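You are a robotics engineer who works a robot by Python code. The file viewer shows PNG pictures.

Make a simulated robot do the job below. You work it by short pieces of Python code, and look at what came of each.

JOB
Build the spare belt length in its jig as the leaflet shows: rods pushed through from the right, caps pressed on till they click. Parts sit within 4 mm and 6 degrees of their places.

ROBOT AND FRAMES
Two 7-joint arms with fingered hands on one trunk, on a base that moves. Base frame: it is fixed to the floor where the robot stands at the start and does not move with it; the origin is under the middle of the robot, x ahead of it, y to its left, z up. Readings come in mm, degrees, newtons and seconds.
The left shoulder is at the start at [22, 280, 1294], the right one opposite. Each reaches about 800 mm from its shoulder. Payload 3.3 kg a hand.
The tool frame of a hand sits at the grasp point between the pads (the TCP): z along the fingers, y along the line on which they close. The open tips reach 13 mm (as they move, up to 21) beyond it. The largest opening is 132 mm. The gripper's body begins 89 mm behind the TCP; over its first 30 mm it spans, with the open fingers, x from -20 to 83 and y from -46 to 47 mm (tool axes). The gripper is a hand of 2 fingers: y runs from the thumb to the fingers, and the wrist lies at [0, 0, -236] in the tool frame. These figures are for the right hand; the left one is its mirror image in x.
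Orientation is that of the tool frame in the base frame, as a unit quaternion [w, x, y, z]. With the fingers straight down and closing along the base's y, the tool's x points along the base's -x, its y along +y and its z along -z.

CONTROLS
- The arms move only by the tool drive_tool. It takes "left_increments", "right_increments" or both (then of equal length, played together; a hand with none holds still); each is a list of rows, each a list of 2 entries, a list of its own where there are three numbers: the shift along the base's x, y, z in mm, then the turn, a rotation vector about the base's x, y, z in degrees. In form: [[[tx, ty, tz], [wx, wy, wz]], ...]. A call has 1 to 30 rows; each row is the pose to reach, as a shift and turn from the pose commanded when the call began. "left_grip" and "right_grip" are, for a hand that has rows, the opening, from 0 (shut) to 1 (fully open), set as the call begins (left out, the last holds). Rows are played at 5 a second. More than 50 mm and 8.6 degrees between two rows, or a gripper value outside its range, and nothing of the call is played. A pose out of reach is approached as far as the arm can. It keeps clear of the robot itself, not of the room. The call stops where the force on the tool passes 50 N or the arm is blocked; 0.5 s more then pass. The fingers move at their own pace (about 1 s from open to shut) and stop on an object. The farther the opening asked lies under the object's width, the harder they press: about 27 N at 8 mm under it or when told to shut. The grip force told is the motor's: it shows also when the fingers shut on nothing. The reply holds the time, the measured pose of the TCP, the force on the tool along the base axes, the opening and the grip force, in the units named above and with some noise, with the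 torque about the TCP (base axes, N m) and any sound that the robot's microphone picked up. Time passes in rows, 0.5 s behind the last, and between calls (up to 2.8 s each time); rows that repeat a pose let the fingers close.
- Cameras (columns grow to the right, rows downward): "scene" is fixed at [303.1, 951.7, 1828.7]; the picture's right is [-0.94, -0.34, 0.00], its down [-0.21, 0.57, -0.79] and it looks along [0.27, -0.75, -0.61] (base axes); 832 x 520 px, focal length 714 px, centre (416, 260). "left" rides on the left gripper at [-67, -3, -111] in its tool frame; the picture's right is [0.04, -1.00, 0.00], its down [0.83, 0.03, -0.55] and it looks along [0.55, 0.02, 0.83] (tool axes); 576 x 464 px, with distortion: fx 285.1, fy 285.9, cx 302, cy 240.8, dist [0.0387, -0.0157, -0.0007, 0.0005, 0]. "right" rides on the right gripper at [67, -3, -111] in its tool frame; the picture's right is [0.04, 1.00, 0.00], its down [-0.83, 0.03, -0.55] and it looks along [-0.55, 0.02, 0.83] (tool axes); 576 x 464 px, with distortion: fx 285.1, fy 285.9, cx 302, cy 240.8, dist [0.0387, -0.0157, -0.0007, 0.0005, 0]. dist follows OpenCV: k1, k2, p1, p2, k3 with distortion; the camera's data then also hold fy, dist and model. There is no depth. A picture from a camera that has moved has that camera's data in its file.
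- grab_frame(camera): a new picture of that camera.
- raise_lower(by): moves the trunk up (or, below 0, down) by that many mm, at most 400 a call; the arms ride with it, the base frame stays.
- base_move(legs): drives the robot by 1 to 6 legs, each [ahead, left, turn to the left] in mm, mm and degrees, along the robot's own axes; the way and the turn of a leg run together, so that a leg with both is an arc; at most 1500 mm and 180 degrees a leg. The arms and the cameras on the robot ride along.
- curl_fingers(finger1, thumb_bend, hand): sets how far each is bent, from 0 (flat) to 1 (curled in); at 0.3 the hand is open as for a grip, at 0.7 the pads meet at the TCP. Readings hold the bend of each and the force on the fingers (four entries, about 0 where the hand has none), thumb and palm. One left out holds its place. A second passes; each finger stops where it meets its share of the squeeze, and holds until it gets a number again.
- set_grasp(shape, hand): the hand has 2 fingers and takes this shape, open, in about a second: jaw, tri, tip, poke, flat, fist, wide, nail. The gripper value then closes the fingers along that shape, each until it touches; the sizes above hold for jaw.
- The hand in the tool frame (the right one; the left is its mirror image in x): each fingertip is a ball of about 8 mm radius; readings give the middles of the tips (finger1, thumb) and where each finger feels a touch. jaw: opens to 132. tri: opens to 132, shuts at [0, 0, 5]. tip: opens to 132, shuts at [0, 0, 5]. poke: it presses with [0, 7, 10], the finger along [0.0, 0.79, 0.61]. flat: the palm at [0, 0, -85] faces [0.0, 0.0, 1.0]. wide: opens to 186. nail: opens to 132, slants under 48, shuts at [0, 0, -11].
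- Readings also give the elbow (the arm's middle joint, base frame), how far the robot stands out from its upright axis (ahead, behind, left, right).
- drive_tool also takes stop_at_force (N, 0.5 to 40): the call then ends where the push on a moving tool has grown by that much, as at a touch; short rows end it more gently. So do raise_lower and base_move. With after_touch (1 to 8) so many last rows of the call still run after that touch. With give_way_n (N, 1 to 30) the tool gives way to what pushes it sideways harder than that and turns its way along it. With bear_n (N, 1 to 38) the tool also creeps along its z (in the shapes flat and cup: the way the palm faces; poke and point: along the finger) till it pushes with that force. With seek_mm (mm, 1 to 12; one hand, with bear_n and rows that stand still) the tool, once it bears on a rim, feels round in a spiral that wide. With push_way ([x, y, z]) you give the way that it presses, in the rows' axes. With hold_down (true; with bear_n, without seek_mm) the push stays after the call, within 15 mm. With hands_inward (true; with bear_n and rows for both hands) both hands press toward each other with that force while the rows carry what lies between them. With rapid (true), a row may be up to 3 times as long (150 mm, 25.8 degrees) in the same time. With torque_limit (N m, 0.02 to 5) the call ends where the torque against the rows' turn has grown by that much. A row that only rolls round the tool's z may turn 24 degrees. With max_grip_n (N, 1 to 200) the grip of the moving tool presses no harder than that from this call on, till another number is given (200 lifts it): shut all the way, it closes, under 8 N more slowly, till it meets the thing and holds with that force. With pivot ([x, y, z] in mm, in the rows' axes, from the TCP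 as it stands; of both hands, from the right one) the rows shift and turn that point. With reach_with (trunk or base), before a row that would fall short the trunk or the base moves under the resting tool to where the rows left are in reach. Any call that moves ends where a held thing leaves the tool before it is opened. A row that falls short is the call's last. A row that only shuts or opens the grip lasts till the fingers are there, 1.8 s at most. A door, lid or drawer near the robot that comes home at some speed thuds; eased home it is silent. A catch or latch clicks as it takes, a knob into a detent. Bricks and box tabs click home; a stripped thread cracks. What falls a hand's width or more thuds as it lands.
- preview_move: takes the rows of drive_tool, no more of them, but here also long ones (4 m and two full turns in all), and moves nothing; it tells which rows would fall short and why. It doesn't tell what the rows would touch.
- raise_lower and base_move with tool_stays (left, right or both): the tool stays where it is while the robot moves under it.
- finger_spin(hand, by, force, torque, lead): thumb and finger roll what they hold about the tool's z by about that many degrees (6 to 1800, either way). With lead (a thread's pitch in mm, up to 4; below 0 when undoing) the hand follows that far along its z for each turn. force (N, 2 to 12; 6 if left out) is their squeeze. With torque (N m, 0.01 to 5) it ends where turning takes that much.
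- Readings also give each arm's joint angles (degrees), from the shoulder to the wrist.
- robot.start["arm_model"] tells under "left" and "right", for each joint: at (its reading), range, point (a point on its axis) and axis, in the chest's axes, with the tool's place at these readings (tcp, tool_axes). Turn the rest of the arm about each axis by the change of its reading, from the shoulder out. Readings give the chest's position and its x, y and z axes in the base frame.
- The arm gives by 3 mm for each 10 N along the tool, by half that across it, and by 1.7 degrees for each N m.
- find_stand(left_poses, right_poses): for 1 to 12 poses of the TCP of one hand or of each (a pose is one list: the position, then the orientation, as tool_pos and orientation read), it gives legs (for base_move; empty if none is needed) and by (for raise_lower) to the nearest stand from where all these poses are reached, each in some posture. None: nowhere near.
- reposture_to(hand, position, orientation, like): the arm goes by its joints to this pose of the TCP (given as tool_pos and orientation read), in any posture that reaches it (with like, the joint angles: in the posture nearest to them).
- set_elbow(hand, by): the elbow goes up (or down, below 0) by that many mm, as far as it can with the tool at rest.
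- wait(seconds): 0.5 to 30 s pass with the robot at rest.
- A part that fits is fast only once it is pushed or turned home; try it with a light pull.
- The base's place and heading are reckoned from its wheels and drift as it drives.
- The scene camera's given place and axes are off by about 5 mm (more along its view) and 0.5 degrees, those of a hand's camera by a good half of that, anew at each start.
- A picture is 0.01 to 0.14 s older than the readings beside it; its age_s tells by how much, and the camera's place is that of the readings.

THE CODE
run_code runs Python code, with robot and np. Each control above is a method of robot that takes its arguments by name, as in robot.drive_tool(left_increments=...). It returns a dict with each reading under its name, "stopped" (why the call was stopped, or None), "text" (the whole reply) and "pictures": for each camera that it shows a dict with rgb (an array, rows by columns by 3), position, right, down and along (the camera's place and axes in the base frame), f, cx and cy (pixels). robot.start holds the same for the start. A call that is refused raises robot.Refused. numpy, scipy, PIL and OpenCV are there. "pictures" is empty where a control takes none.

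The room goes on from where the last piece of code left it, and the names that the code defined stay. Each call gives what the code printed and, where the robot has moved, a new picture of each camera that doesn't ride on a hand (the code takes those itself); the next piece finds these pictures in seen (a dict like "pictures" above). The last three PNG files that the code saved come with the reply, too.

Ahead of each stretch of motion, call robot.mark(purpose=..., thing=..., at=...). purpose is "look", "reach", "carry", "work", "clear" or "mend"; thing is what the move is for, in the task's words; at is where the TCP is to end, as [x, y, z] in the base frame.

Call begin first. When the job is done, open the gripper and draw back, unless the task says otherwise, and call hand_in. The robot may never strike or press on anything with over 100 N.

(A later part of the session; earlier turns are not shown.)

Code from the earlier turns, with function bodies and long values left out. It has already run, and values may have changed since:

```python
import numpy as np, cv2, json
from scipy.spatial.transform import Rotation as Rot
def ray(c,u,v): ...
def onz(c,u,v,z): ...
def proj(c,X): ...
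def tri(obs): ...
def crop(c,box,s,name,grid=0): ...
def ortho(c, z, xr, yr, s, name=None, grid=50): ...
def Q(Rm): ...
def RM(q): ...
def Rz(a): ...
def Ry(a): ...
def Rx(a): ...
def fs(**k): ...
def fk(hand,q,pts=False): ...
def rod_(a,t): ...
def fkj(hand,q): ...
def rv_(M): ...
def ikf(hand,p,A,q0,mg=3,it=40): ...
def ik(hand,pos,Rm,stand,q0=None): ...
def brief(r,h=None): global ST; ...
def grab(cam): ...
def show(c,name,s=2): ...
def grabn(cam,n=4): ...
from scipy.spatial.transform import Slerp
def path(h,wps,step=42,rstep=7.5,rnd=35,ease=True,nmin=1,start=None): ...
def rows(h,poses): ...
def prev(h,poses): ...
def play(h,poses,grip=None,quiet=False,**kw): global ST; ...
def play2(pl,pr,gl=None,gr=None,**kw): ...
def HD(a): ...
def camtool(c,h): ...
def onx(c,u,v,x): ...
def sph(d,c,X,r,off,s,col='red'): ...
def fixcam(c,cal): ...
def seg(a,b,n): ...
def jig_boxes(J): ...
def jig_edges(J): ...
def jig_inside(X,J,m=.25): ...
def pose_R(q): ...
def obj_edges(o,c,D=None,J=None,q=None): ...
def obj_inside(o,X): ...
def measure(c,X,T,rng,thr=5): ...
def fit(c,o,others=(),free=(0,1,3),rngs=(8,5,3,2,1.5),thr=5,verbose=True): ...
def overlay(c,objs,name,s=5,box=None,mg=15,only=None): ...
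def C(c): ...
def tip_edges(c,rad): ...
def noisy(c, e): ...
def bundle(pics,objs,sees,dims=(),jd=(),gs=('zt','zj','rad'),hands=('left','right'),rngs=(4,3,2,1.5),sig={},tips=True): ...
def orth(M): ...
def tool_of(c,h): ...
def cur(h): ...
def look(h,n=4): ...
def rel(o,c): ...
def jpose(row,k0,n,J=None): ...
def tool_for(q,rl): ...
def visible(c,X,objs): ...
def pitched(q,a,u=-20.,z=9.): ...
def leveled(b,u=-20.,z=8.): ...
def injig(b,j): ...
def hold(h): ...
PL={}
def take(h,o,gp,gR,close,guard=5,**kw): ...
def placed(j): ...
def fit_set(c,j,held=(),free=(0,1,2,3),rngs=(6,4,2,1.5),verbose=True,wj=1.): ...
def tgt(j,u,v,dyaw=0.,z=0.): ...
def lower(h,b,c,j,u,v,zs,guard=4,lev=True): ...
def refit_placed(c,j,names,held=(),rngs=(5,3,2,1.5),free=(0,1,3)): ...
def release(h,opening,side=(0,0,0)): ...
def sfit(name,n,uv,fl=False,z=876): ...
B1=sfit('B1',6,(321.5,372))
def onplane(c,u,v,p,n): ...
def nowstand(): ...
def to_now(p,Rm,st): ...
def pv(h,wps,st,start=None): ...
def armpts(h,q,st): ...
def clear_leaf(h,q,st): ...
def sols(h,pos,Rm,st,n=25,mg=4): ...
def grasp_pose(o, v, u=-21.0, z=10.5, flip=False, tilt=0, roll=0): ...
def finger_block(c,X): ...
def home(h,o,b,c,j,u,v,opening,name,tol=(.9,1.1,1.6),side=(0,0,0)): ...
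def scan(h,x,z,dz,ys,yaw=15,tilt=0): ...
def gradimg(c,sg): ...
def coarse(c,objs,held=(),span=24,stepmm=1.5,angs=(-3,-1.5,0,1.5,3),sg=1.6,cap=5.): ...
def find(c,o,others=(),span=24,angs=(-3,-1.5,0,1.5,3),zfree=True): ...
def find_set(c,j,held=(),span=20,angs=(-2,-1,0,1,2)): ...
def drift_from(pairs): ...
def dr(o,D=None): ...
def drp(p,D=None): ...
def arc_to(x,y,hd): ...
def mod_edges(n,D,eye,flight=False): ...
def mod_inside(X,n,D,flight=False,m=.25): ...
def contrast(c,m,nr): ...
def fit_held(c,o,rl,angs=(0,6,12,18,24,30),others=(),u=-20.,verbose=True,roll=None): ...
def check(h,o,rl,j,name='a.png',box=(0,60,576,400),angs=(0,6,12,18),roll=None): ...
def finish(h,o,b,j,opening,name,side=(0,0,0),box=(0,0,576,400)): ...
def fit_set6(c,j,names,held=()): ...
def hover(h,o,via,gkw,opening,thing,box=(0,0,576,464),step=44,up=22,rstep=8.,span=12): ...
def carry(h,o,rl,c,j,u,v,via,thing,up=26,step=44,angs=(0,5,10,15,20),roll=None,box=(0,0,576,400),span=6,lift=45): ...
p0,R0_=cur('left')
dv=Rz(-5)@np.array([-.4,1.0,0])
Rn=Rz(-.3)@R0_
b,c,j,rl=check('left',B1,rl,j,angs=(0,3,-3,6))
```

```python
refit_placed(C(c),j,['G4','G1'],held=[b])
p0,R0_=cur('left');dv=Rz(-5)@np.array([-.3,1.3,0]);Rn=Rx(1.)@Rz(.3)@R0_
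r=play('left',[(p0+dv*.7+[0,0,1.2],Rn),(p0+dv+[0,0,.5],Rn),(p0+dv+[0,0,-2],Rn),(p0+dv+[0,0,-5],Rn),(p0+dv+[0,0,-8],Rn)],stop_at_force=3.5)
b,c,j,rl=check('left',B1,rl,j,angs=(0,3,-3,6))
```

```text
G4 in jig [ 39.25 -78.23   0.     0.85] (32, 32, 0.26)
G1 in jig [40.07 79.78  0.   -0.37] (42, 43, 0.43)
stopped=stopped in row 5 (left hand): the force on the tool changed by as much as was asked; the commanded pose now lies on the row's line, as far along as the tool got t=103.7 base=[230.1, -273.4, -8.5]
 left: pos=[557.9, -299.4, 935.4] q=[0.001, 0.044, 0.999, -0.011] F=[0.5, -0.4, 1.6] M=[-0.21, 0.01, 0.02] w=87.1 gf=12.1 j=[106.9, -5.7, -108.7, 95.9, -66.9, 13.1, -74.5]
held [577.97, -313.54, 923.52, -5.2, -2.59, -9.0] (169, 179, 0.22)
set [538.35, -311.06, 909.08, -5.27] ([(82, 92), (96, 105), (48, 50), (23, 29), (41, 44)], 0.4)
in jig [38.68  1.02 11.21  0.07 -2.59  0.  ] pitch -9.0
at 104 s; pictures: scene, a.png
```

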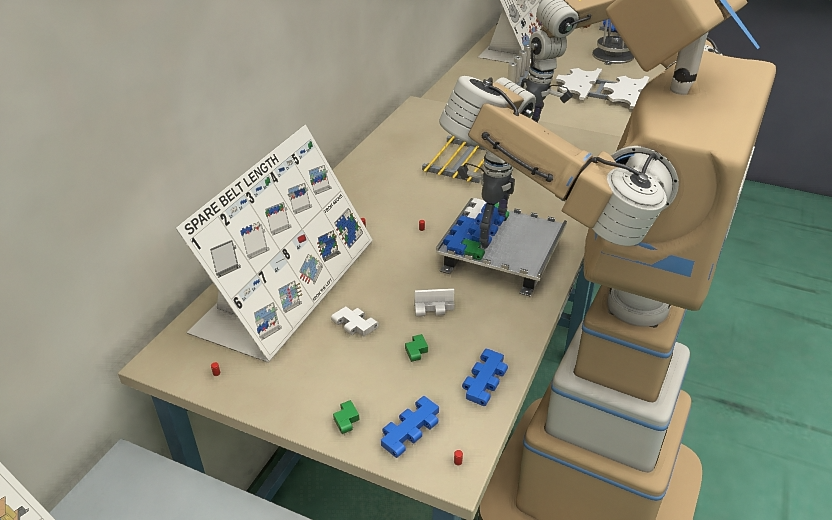

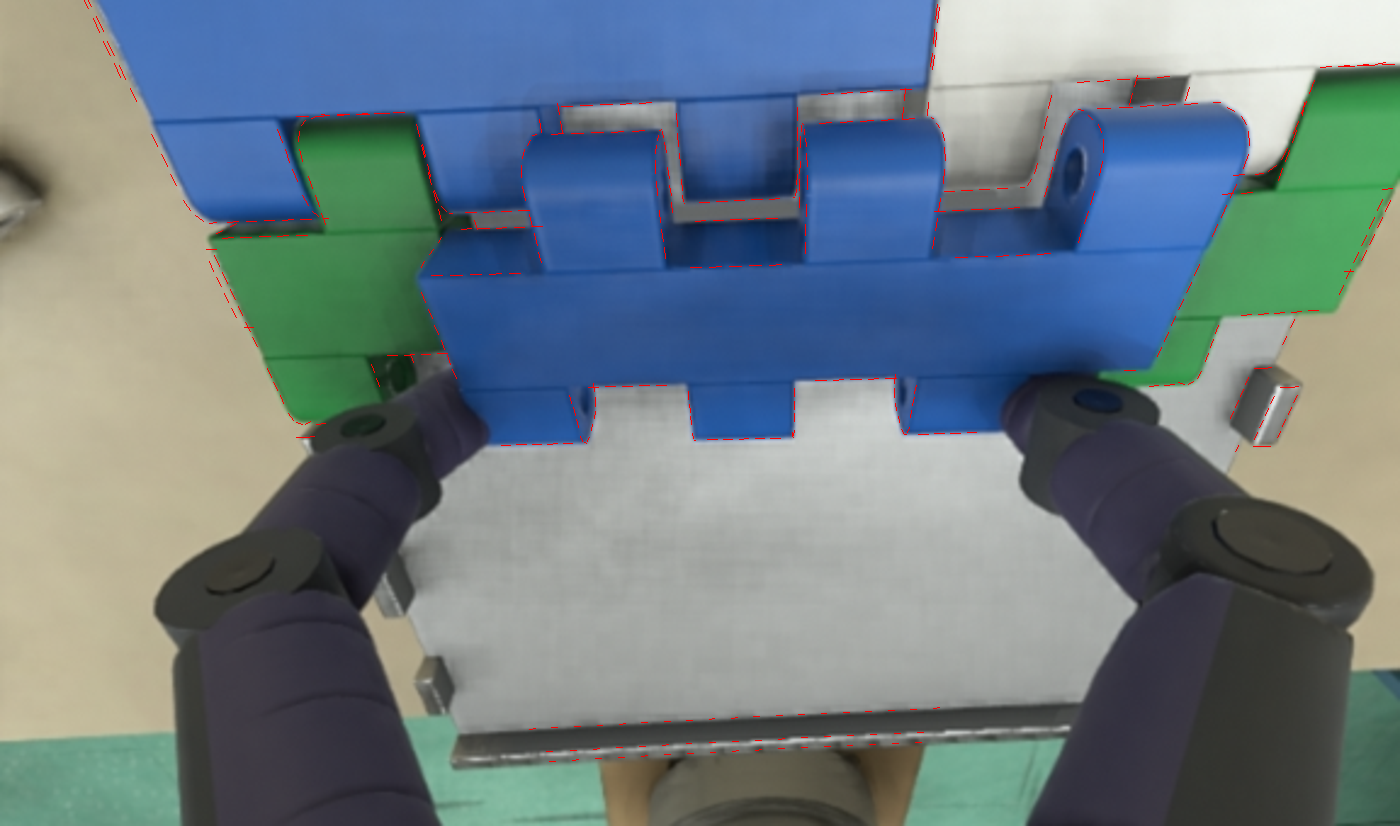

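```python
print(ST['left_finger forces'],ST['left_fingertips'],ST.get('left_touch'),rl[0])
os_=placed(j)
for o in os_:
    o6=dict(o);o6['q']=np.r_[o['q'],0,0];fit(C(c),o6,[x for x in os_ if x is not o]+[j,b],free=(0,1,2,3,4,5),rngs=(4,3,2,1.5),verbose=False)
    o3=dict(o);fit(C(c),o3,[x for x in os_ if x is not o]+[j,b],rngs=(4,3,2,1.5),verbose=False)
    print(o['name'],injig(o3,j),o3['fit'],injig(o6,j),o6['fit'])
print(injig(b,j))
crop(c,(400,60,576,260),6,'a.png');crop(c,(70,80,246,280),6,'b.png');crop(seen['scene'],(430,180,530,270),10,'c.png')
```

```text
[16.4, 0.0, 0.0, 0.0, 14.3, 0.0] [[-0.2, 50.2, 5.2], [0.1, -56.0, 5.1]] [[0.7, 47.3, 4.5], [1.1, -51.2, 3.2]] [-20.93 -12.09  10.08]
B4 [80.31 40.26  0.    0.05] (96, 104, 0.41) [80.2  40.27 -0.44  0.04 -0.72  0.46] (102, 104, 0.27)
W2 [ 79.85 -58.47   0.    -0.12] (48, 50, 0.3) [ 79.9  -58.19   0.31  -0.26   0.64  -0.07] (48, 50, 0.21)
G4 [ 39.04 -78.42   0.     0.44] (25, 29, 0.21) [ 39.03 -79.36   0.05   1.64  -4.83   0.04] (27, 28, 0.19)
G1 [40.14 79.85  0.   -0.28] (44, 45, 0.44) [39.69 80.46 -1.03  0.24 -1.6   0.81] (45, 46, 0.21)
[39.68  1.17 14.43  0.07 -2.59 -9.  ]
at 104 s; pictures: a.png, b.png, c.png
```

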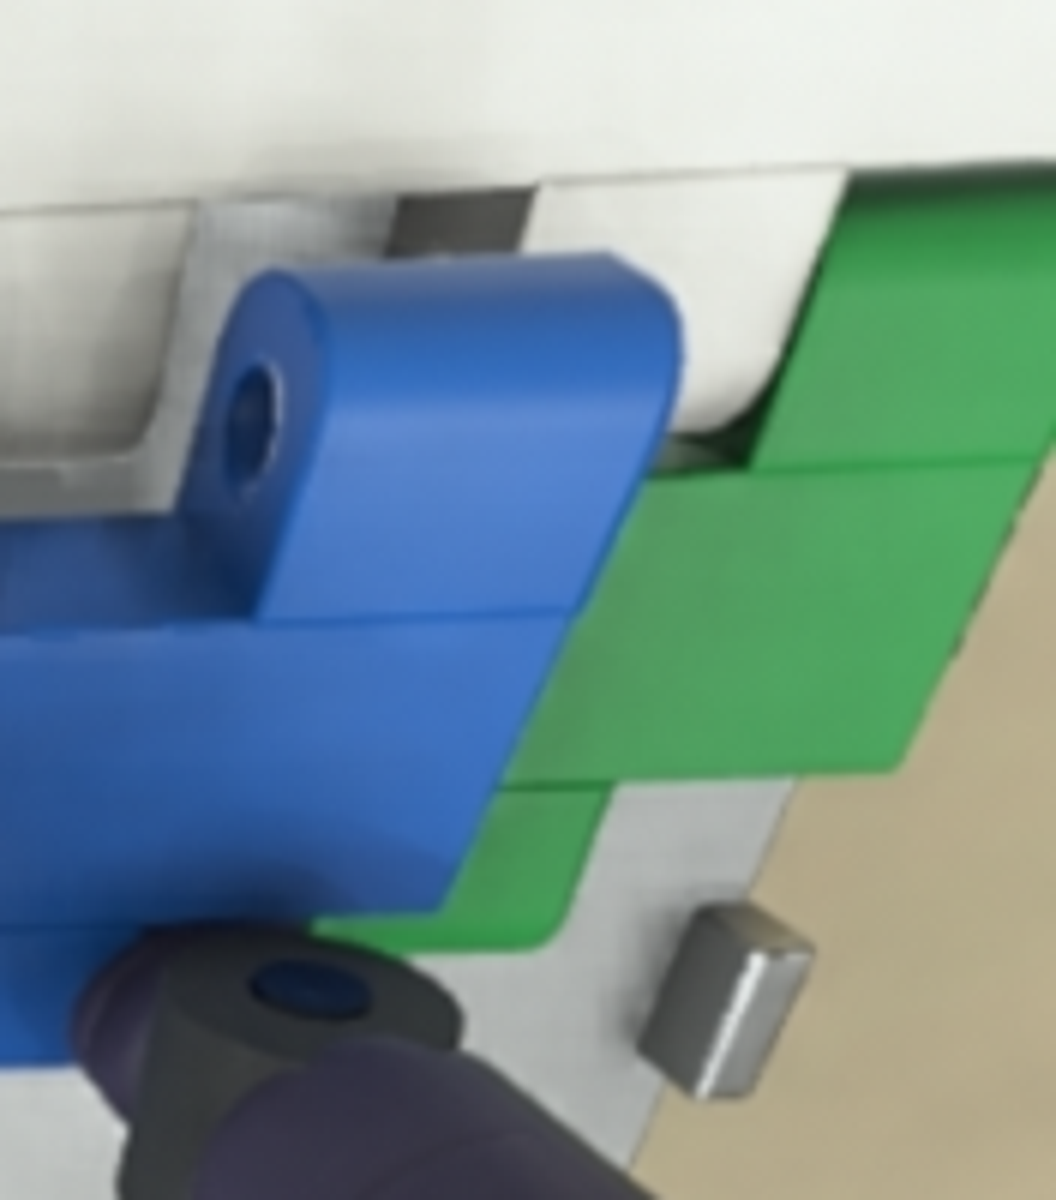

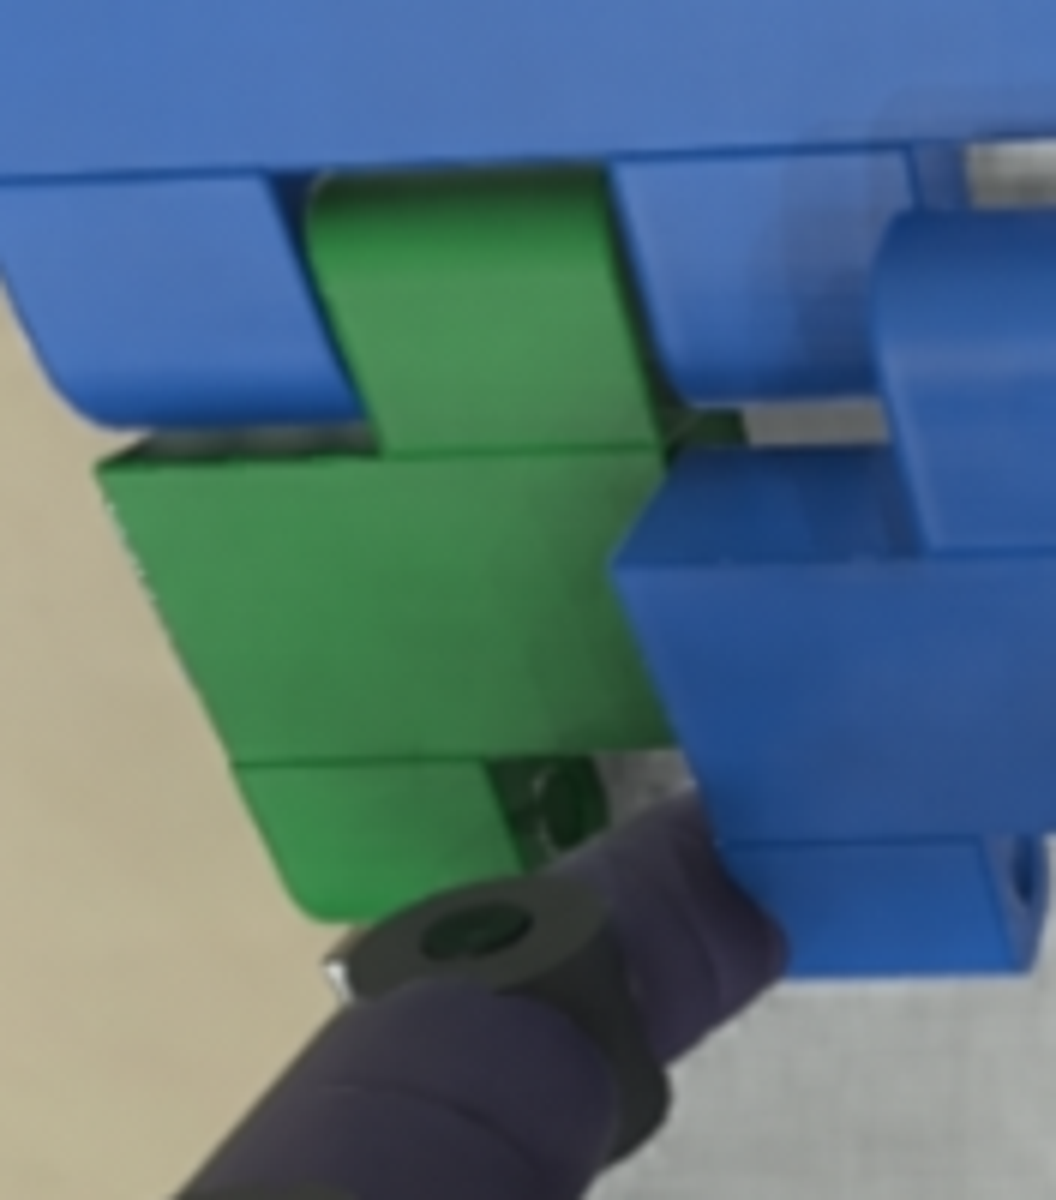

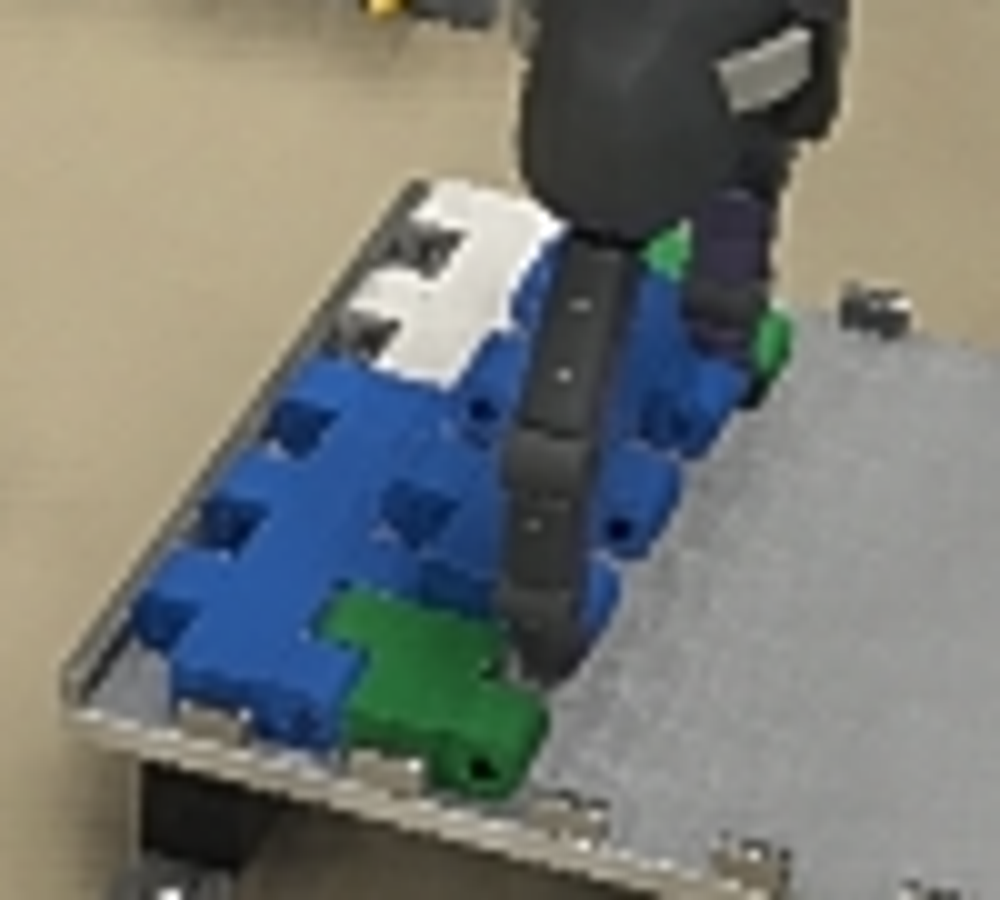

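```python
p0,R0_=cur('left');robot.mark(purpose='mend',thing='blue belt module caught on the right green',at=(p0+[0,0,4]).tolist())
bt=np.r_[tgt(j,38.6,1.0,z=15.5),-1.0,-2.]
tp,tR=tool_for(bt,rel(b,c));print(tp-p0,Rot.from_matrix(tR@R0_.T).as_rotvec(degrees=True))
r=play('left',[(p0+[0,0,3],R0_),(p0+[0,0,4.5],Slerp([0,1],Rot.from_matrix([R0_,tR]))(.4).as_matrix()),(tp+[0,0,.5],tR)],stop_at_force=6)
b,c,j,rl=check('left',B1,rl,j,angs=(0,3,-3,6));refit_placed(C(c),j,['G4','G1'],held=[b]);print(injig(b,j))
```

```text
[ 0.31 -0.41  3.88] [ 2.22  6.82 -0.29]
stopped=None t=104.8 base=[230.1, -273.4, -8.5]
 left: pos=[559.7, -300.2, 938.5] q=[-0.059, 0.044, 0.997, 0.011] F=[-0.6, -1.5, -1.2] M=[0.03, -0.01, -0.03] w=87.0 gf=10.9 j=[106.8, -8.2, -110.2, 85.9, -68.5, 23.8, -82.0]
held [575.78, -313.3, 923.57, -5.18, 0.22, 2.03] (174, 180, 0.32)
set [537.55, -311.26, 909.4, -5.21] ([(90, 98), (103, 116), (49, 52), (25, 25), (38, 40)], 0.44)
in jig [38.55  1.45 14.87  0.03  0.22  0.  ] pitch 2.0
G4 in jig [ 39.19 -78.24   0.     1.48] (25, 25, 0.19)
G1 in jig [40.23 79.93  0.    0.14] (41, 41, 0.5)
[38.26  1.45 14.16  0.03  0.22  2.03]
at 105 s; pictures: scene, a.png
```

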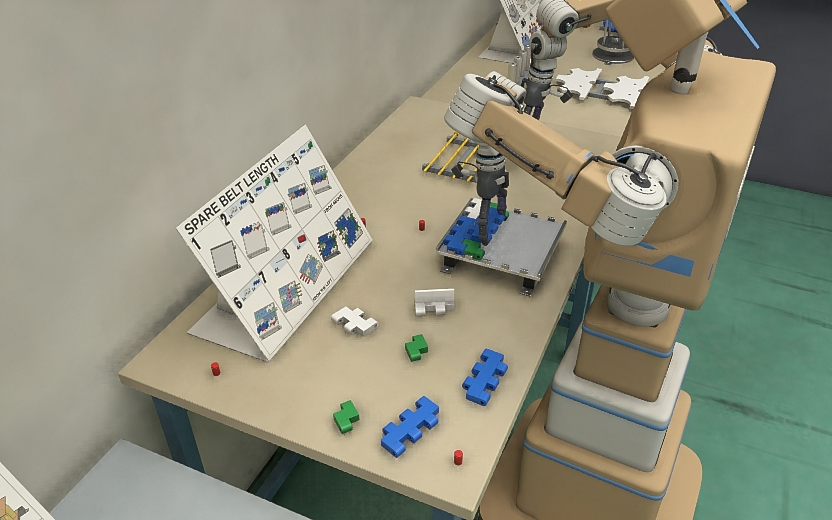

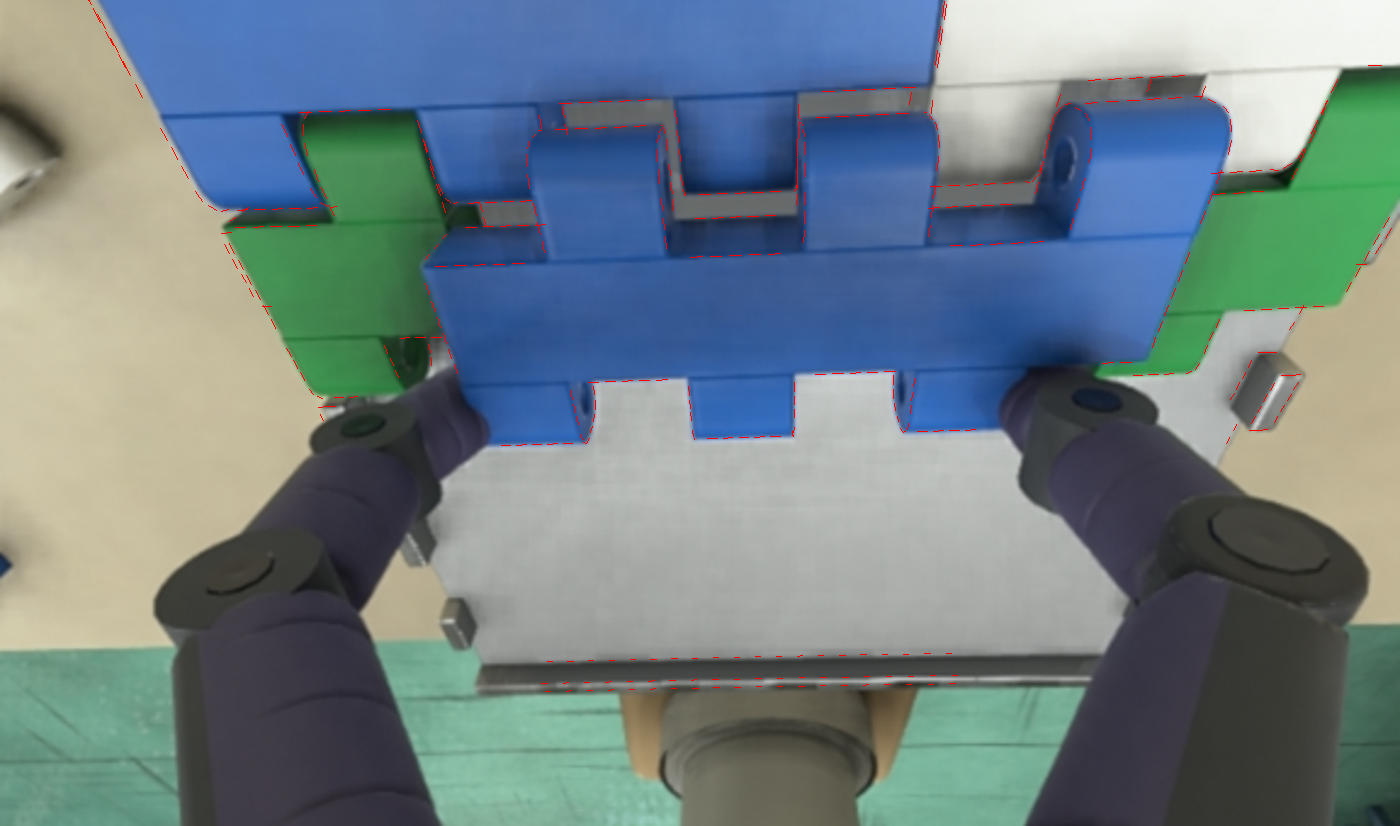

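```python
p0,R0_=cur('left');robot.mark(purpose='carry',thing='blue belt module to the second row',at=(p0+[0,0,-14]).tolist())
dv=Rz(-5)@np.array([.3,-.35,0])
r=play('left',[(p0+dv*f+[0,0,dz],R0_) for f,dz in ((.3,-2),(.7,-5),(1,-9),(1,-13))],stop_at_force=4)
b,c,j,rl=check('left',B1,rl,j,angs=(0,-3,3,-6));print(injig(b,j))
```

```text
stopped=None t=106.1 base=[230.1, -273.4, -8.5]
 left: pos=[559.4, -300.8, 923.4] q=[-0.059, 0.045, 0.997, 0.009] F=[0.0, 0.2, -0.7] M=[-0.06, 0.03, -0.01] w=87.1 gf=11.4 j=[105.0, -8.5, -111.4, 85.2, -67.5, 22.4, -82.3]
held [576.46, -312.83, 909.95, -5.55, 0.47, 1.91] (164, 180, 0.28)
set [538.1, -310.55, 909.24, -5.24] ([(85, 85), (110, 117), (56, 58), (28, 28), (31, 31)], 0.4)
in jig [38.69  1.23  1.36 -0.3   0.47  0.  ] pitch 1.9
[38.41  1.23  0.7  -0.3   0.47  1.91]
at 106 s; pictures: scene, a.png
```

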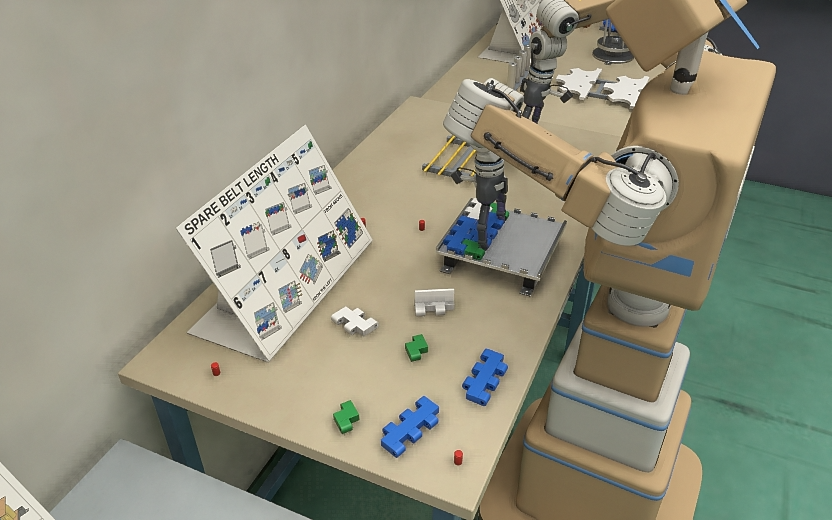

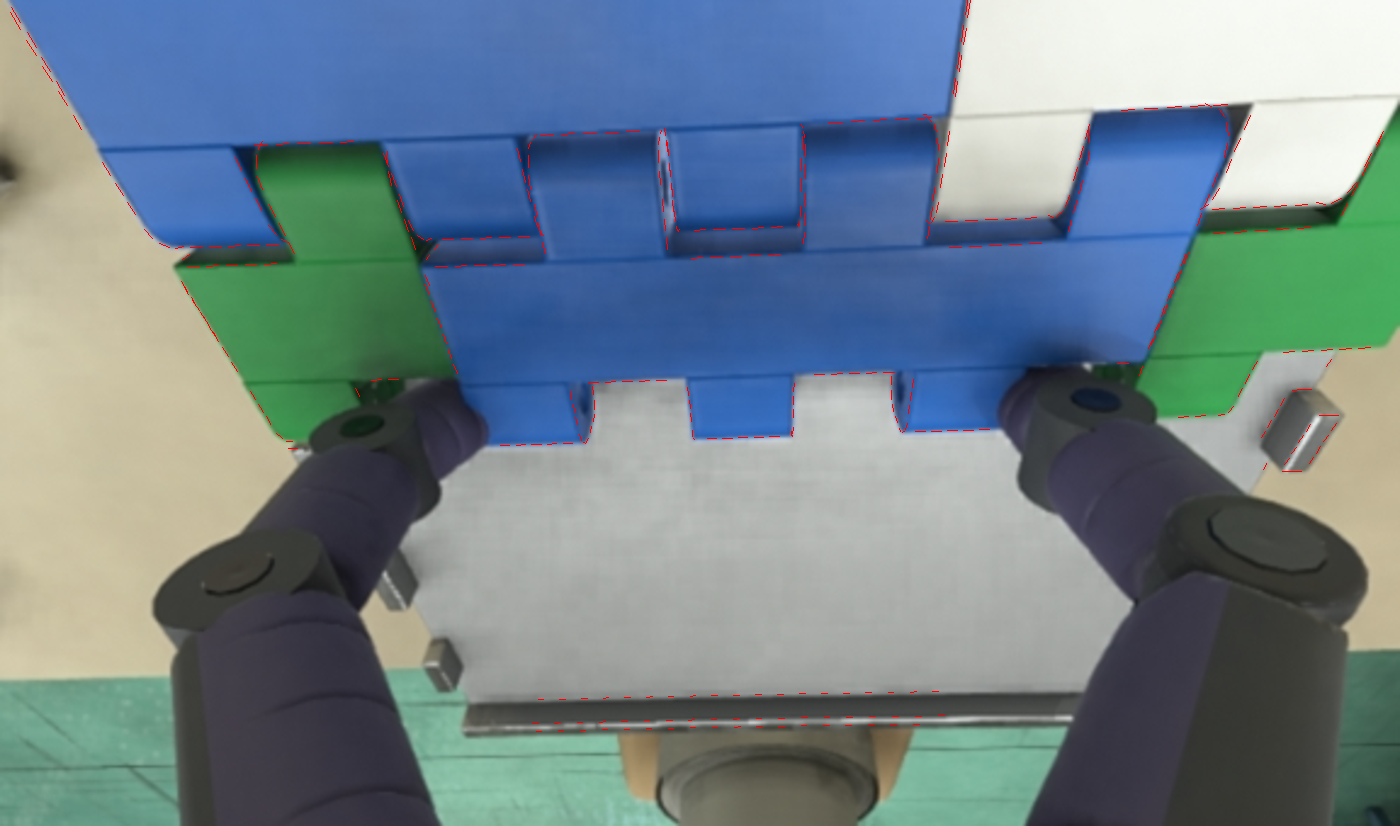

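```python
robot.mark(purpose='work',thing='seat the blue belt module and even out the second row',at=(cur('left')[0]+[1.4,-1,-1]).tolist())
tp,tR=tool_for(tgt(j,39.9,-1.3,z=1.),rel(leveled(b),c));p0,R0_=cur('left');print(tp-p0)
r=play('left',[(p0+(tp-p0)*.5,tR),(tp,tR)],stop_at_force=6)
b,c,j,rl=check('left',B1,rl,j,angs=(0,-2,2));refit_placed(C(c),j,list(PL),held=[b]);j=fit_set(C(c),j,[b],rngs=(2,1.5));print(injig(leveled(b),j))
```

```text
[ 0.92 -2.6  -0.46]
stopped=None t=106.8 base=[230.1, -273.4, -8.5]
 left: pos=[560.7, -302.4, 924.6] q=[-0.059, 0.045, 0.997, 0.01] F=[0.1, -0.6, -0.4] M=[0.01, 0.03, 0.06] w=87.0 gf=10.9 j=[104.9, -9.2, -111.5, 84.3, -67.5, 22.6, -82.5]
held [576.3, -316.22, 909.63, -5.24, 0.11, 1.21] (147, 179, 0.3)
set [537.8, -312.95, 909.68, -5.0] ([(67, 80), (99, 116), (55, 56), (27, 27), (21, 38)], 0.42)
in jig [38.81  0.1   0.37 -0.23  0.11  0.  ] pitch 1.2
B4 in jig [80.36 40.36  0.    0.14] (107, 117, 0.3)
W2 in jig [ 79.77 -58.58   0.     0.46] (56, 56, 0.19)
G4 in jig [ 39.29 -78.44   0.     1.2 ] (27, 27, 0.19)
G1 in jig [40.52 81.36  0.    0.39] (38, 40, 0.37)
set [537.79, -312.95, 909.64, -5.0] ([(69, 79), (107, 116), (56, 56), (27, 27), (39, 40)], 0.29)
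[38.82  0.1   0.41 -0.23  0.11  0.  ]
at 107 s; pictures: scene, a.png
```

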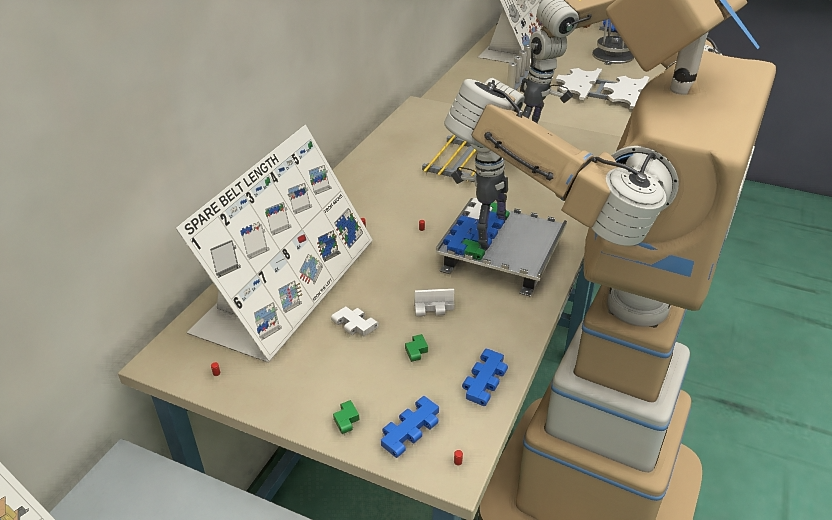

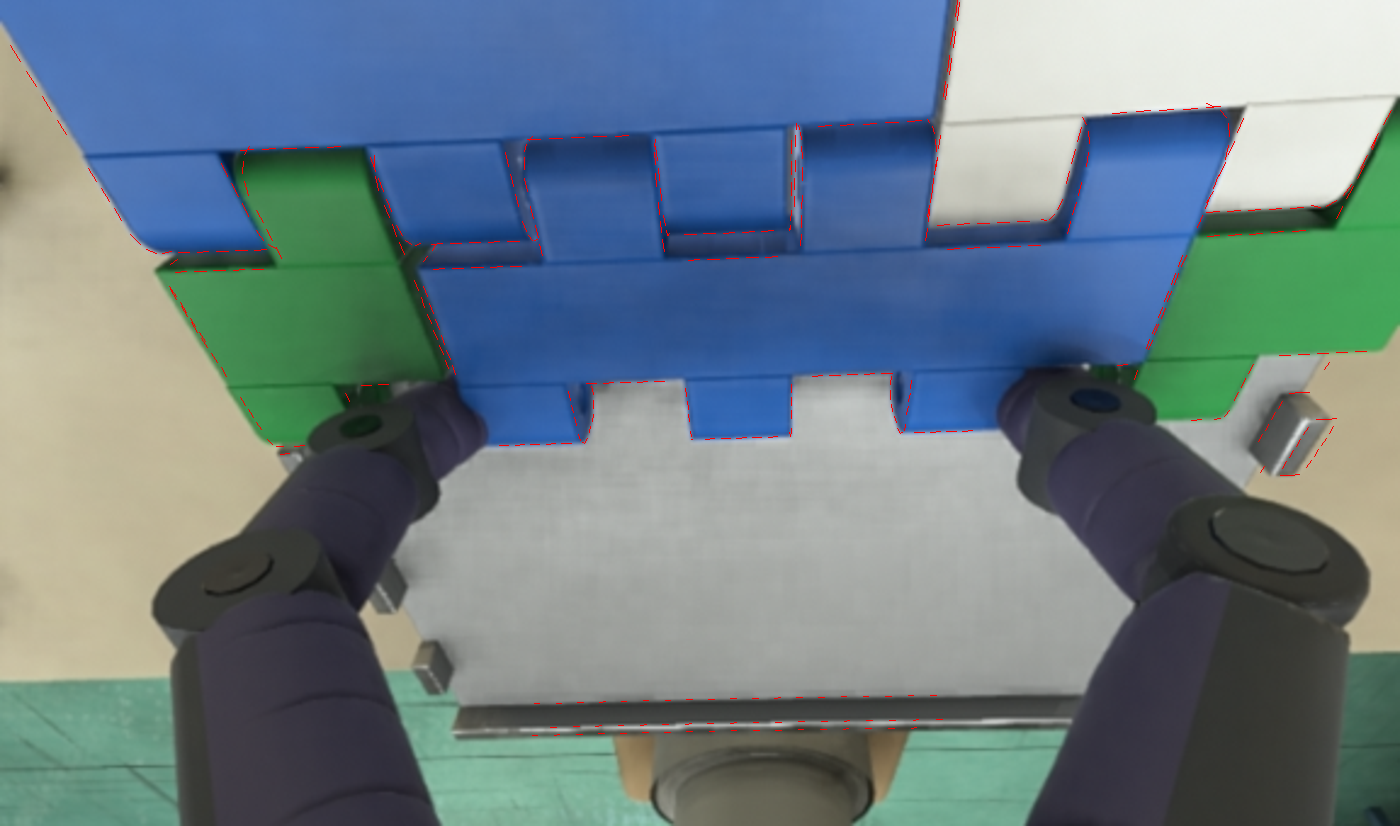

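```python
def fit_ref(c,j,names,held=(),rngs=(5,3,2,1.5),free=(0,1,2,3)):
    others=[o for o in placed(j) if o['name'] not in names];keep=dict(PL)
    for k in list(PL):
        if k not in names:del PL[k]
    try:j=fit_set(c,j,list(held)+others,rngs=rngs,free=free)
    finally:PL.clear();PL.update(keep)
    return j
PL['G1']['uv']=np.array([40.15,80.0,0.]);j=dict(j,q=j['q']+[0,1.3,0,0])
j=fit_ref(C(c),j,['G1'],[b],free=(0,1,3))
for k in('B4','W2','G4'):PL[k]['uv'][1]-=1.3
refit_placed(C(c),j,list(PL),held=[b],rngs=(3,2,1.5));b=fit_held(c,B1,rel(b,c),angs=(0,));print(injig(leveled(b),j));overlay(C(c),[b,j]+placed(j),'a.png',box=(0,60,576,400))
```

```text
set [538.02, -311.57, 909.64, -5.12] ([(82, 84), (39, 39)], 0.41)
B4 in jig [80.17 39.15  0.    0.26] (107, 116, 0.31)
W2 in jig [ 79.78 -59.83   0.     0.58] (56, 56, 0.18)
G4 in jig [ 39.32 -79.78   0.     1.32] (27, 27, 0.19)
G1 in jig [40.22 80.07  0.    0.43] (39, 40, 0.4)
held [576.31, -316.22, 909.64, -5.22, 0.11, 1.21] (147, 179, 0.33)
[38.72 -1.21  0.42 -0.1   0.11  0.  ]
at 107 s; pictures: a.png
```

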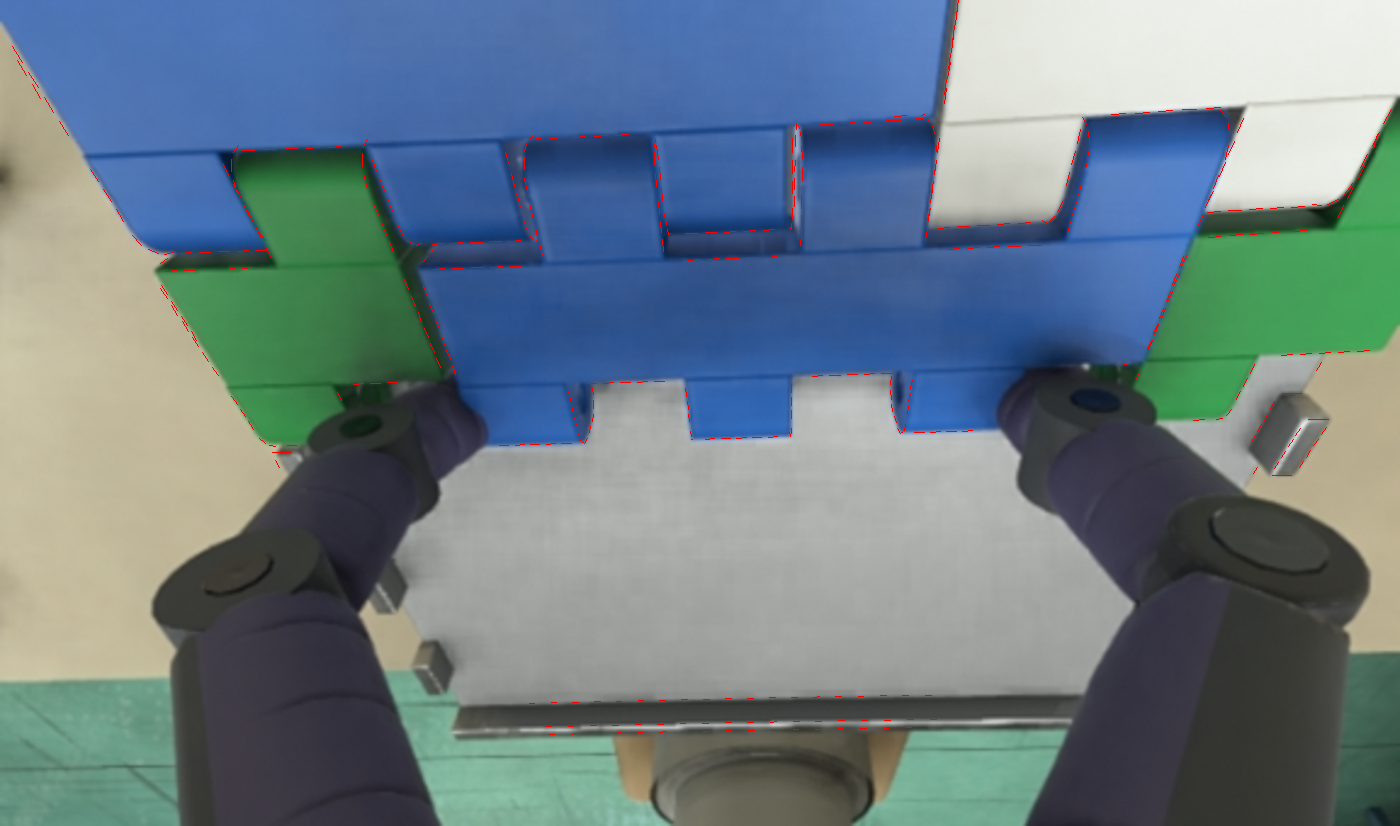

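```python
p0,R0_=cur('left');dv=Rz(-5)@np.array([1.4,1.4,-.8])
r=play('left',[(p0+dv*.6,R0_),(p0+dv,R0_)],stop_at_force=6)
b,c,j,rl=check('left',B1,rl,j,angs=(0,-2,2));refit_placed(C(c),j,list(PL),held=[b],rngs=(3,2,1.5))
```

```text
stopped=None t=107.7 base=[230.1, -273.4, -8.5]
 left: pos=[562.0, -302.0, 924.2] q=[-0.058, 0.045, 0.997, 0.009] F=[-0.5, 0.2, -0.3] M=[-0.04, -0.02, -0.02] w=87.0 gf=10.4 j=[104.9, -9.0, -111.6, 84.2, -67.4, 22.6, -82.8]
held [578.2, -315.9, 909.01, -5.27, -0.12, 1.03] (127, 180, 0.25)
set [538.49, -311.79, 909.2, -5.28] ([(79, 82), (106, 119), (55, 59), (26, 27), (35, 37)], 0.45)
in jig [40.06 -0.45  0.18  0.01 -0.12  0.  ] pitch 1.0
B4 in jig [80.18 39.35  0.    0.24] (104, 119, 0.34)
W2 in jig [ 79.95 -59.84   0.     0.09] (60, 60, 0.26)
G4 in jig [ 39.05 -79.25   0.     0.67] (23, 27, 0.17)
G1 in jig [40.08 79.95  0.    0.98] (36, 37, 0.45)
at 108 s; pictures: scene, a.png
```

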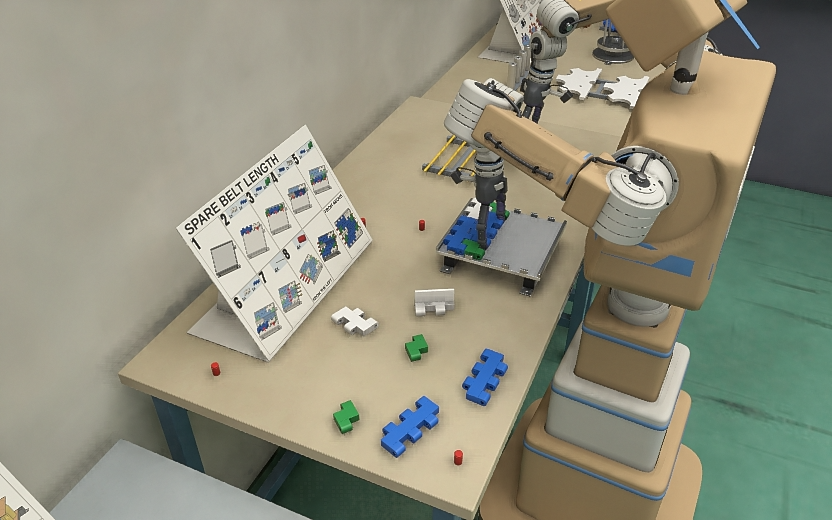

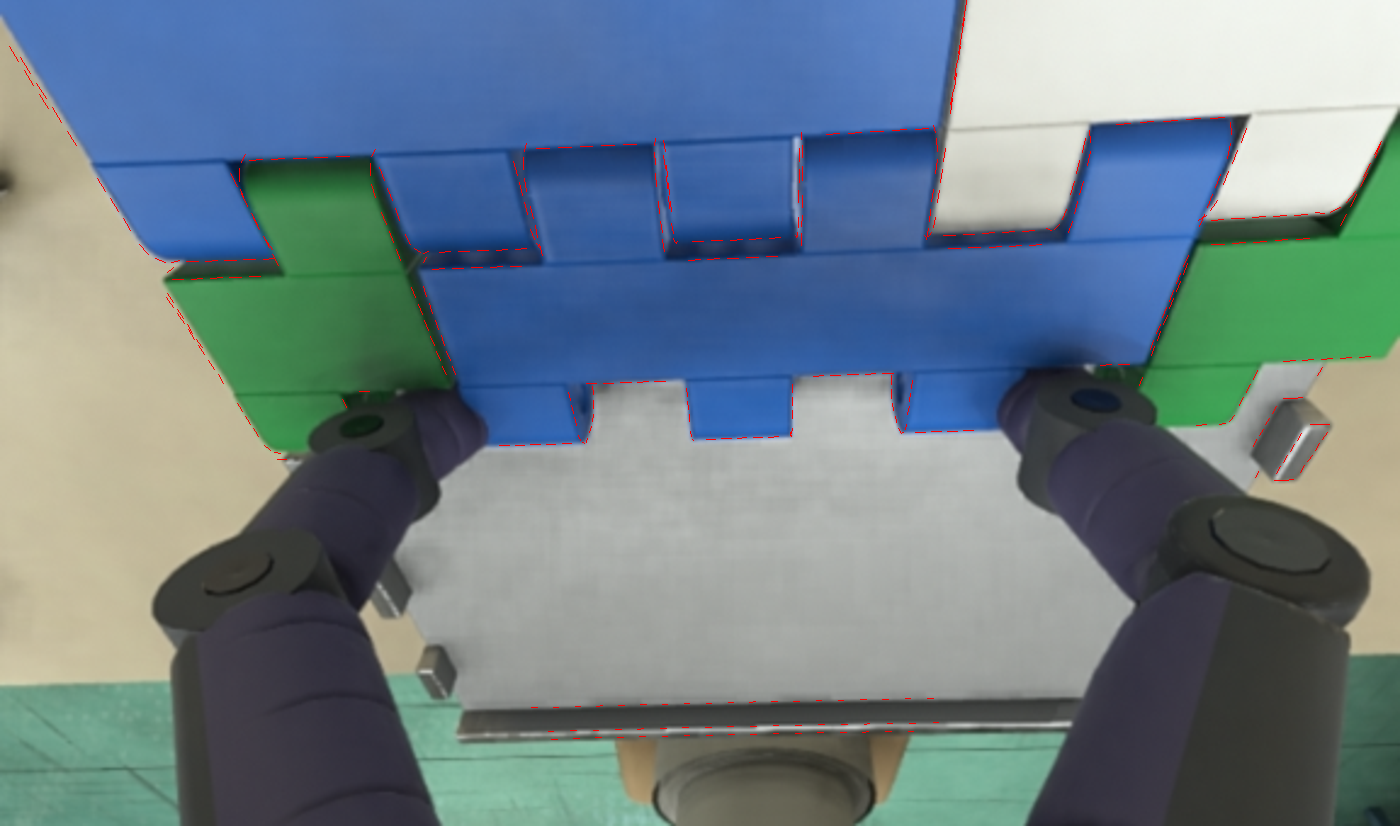

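```python
import inspect
c,j=finish('left',B1,b,j,102,'B1')
show(c,'b.png',2)
```

```text
stopped=None t=109.0 base=[230.1, -273.4, -8.5]
 left: pos=[561.9, -301.9, 924.2] q=[-0.058, 0.045, 0.997, 0.009] F=[-0.1, -0.1, -0.2] M=[-0.02, 0.06, -0.03] w=102.7 gf=0.0 j=[104.8, -9.0, -111.6, 84.3, -67.4, 22.5, -82.7]
[0.1, 0.0, 0.1, 0.0, 0.4, 0.0]
stopped=None t=110.4 base=[230.1, -273.4, -8.5]
 left: pos=[560.6, -301.3, 956.2] q=[-0.057, 0.045, 0.997, 0.009] F=[0.3, -0.2, -0.4] M=[0.02, -0.01, -0.03] w=102.4 gf=0.1 j=[108.7, -7.8, -108.8, 86.2, -69.7, 25.4, -82.0]
set [538.29, -311.13, 910.81, -5.15] ([(109, 119), (109, 118), (62, 62), (50, 51), (57, 59), (149, 153)], 0.47)
B4 in jig [80.   39.39  0.    0.17] (108, 119, 0.35)
W2 in jig [ 79.97 -59.92   0.    -0.15] (63, 63, 0.18)
G4 in jig [ 38.89 -80.23   0.     0.19] (54, 54, 0.18)
G1 in jig [40.5  80.36  0.    0.94] (56, 57, 0.22)
B1 in jig [40.41 -0.46  0.    0.17] (145, 148, 0.32)
set [538.26, -311.14, 910.73, -5.15] ([(109, 118), (111, 119), (63, 63), (55, 55), (56, 57), (145, 148)], 0.29)
at 110 s; pictures: scene, a.png, b.png
```

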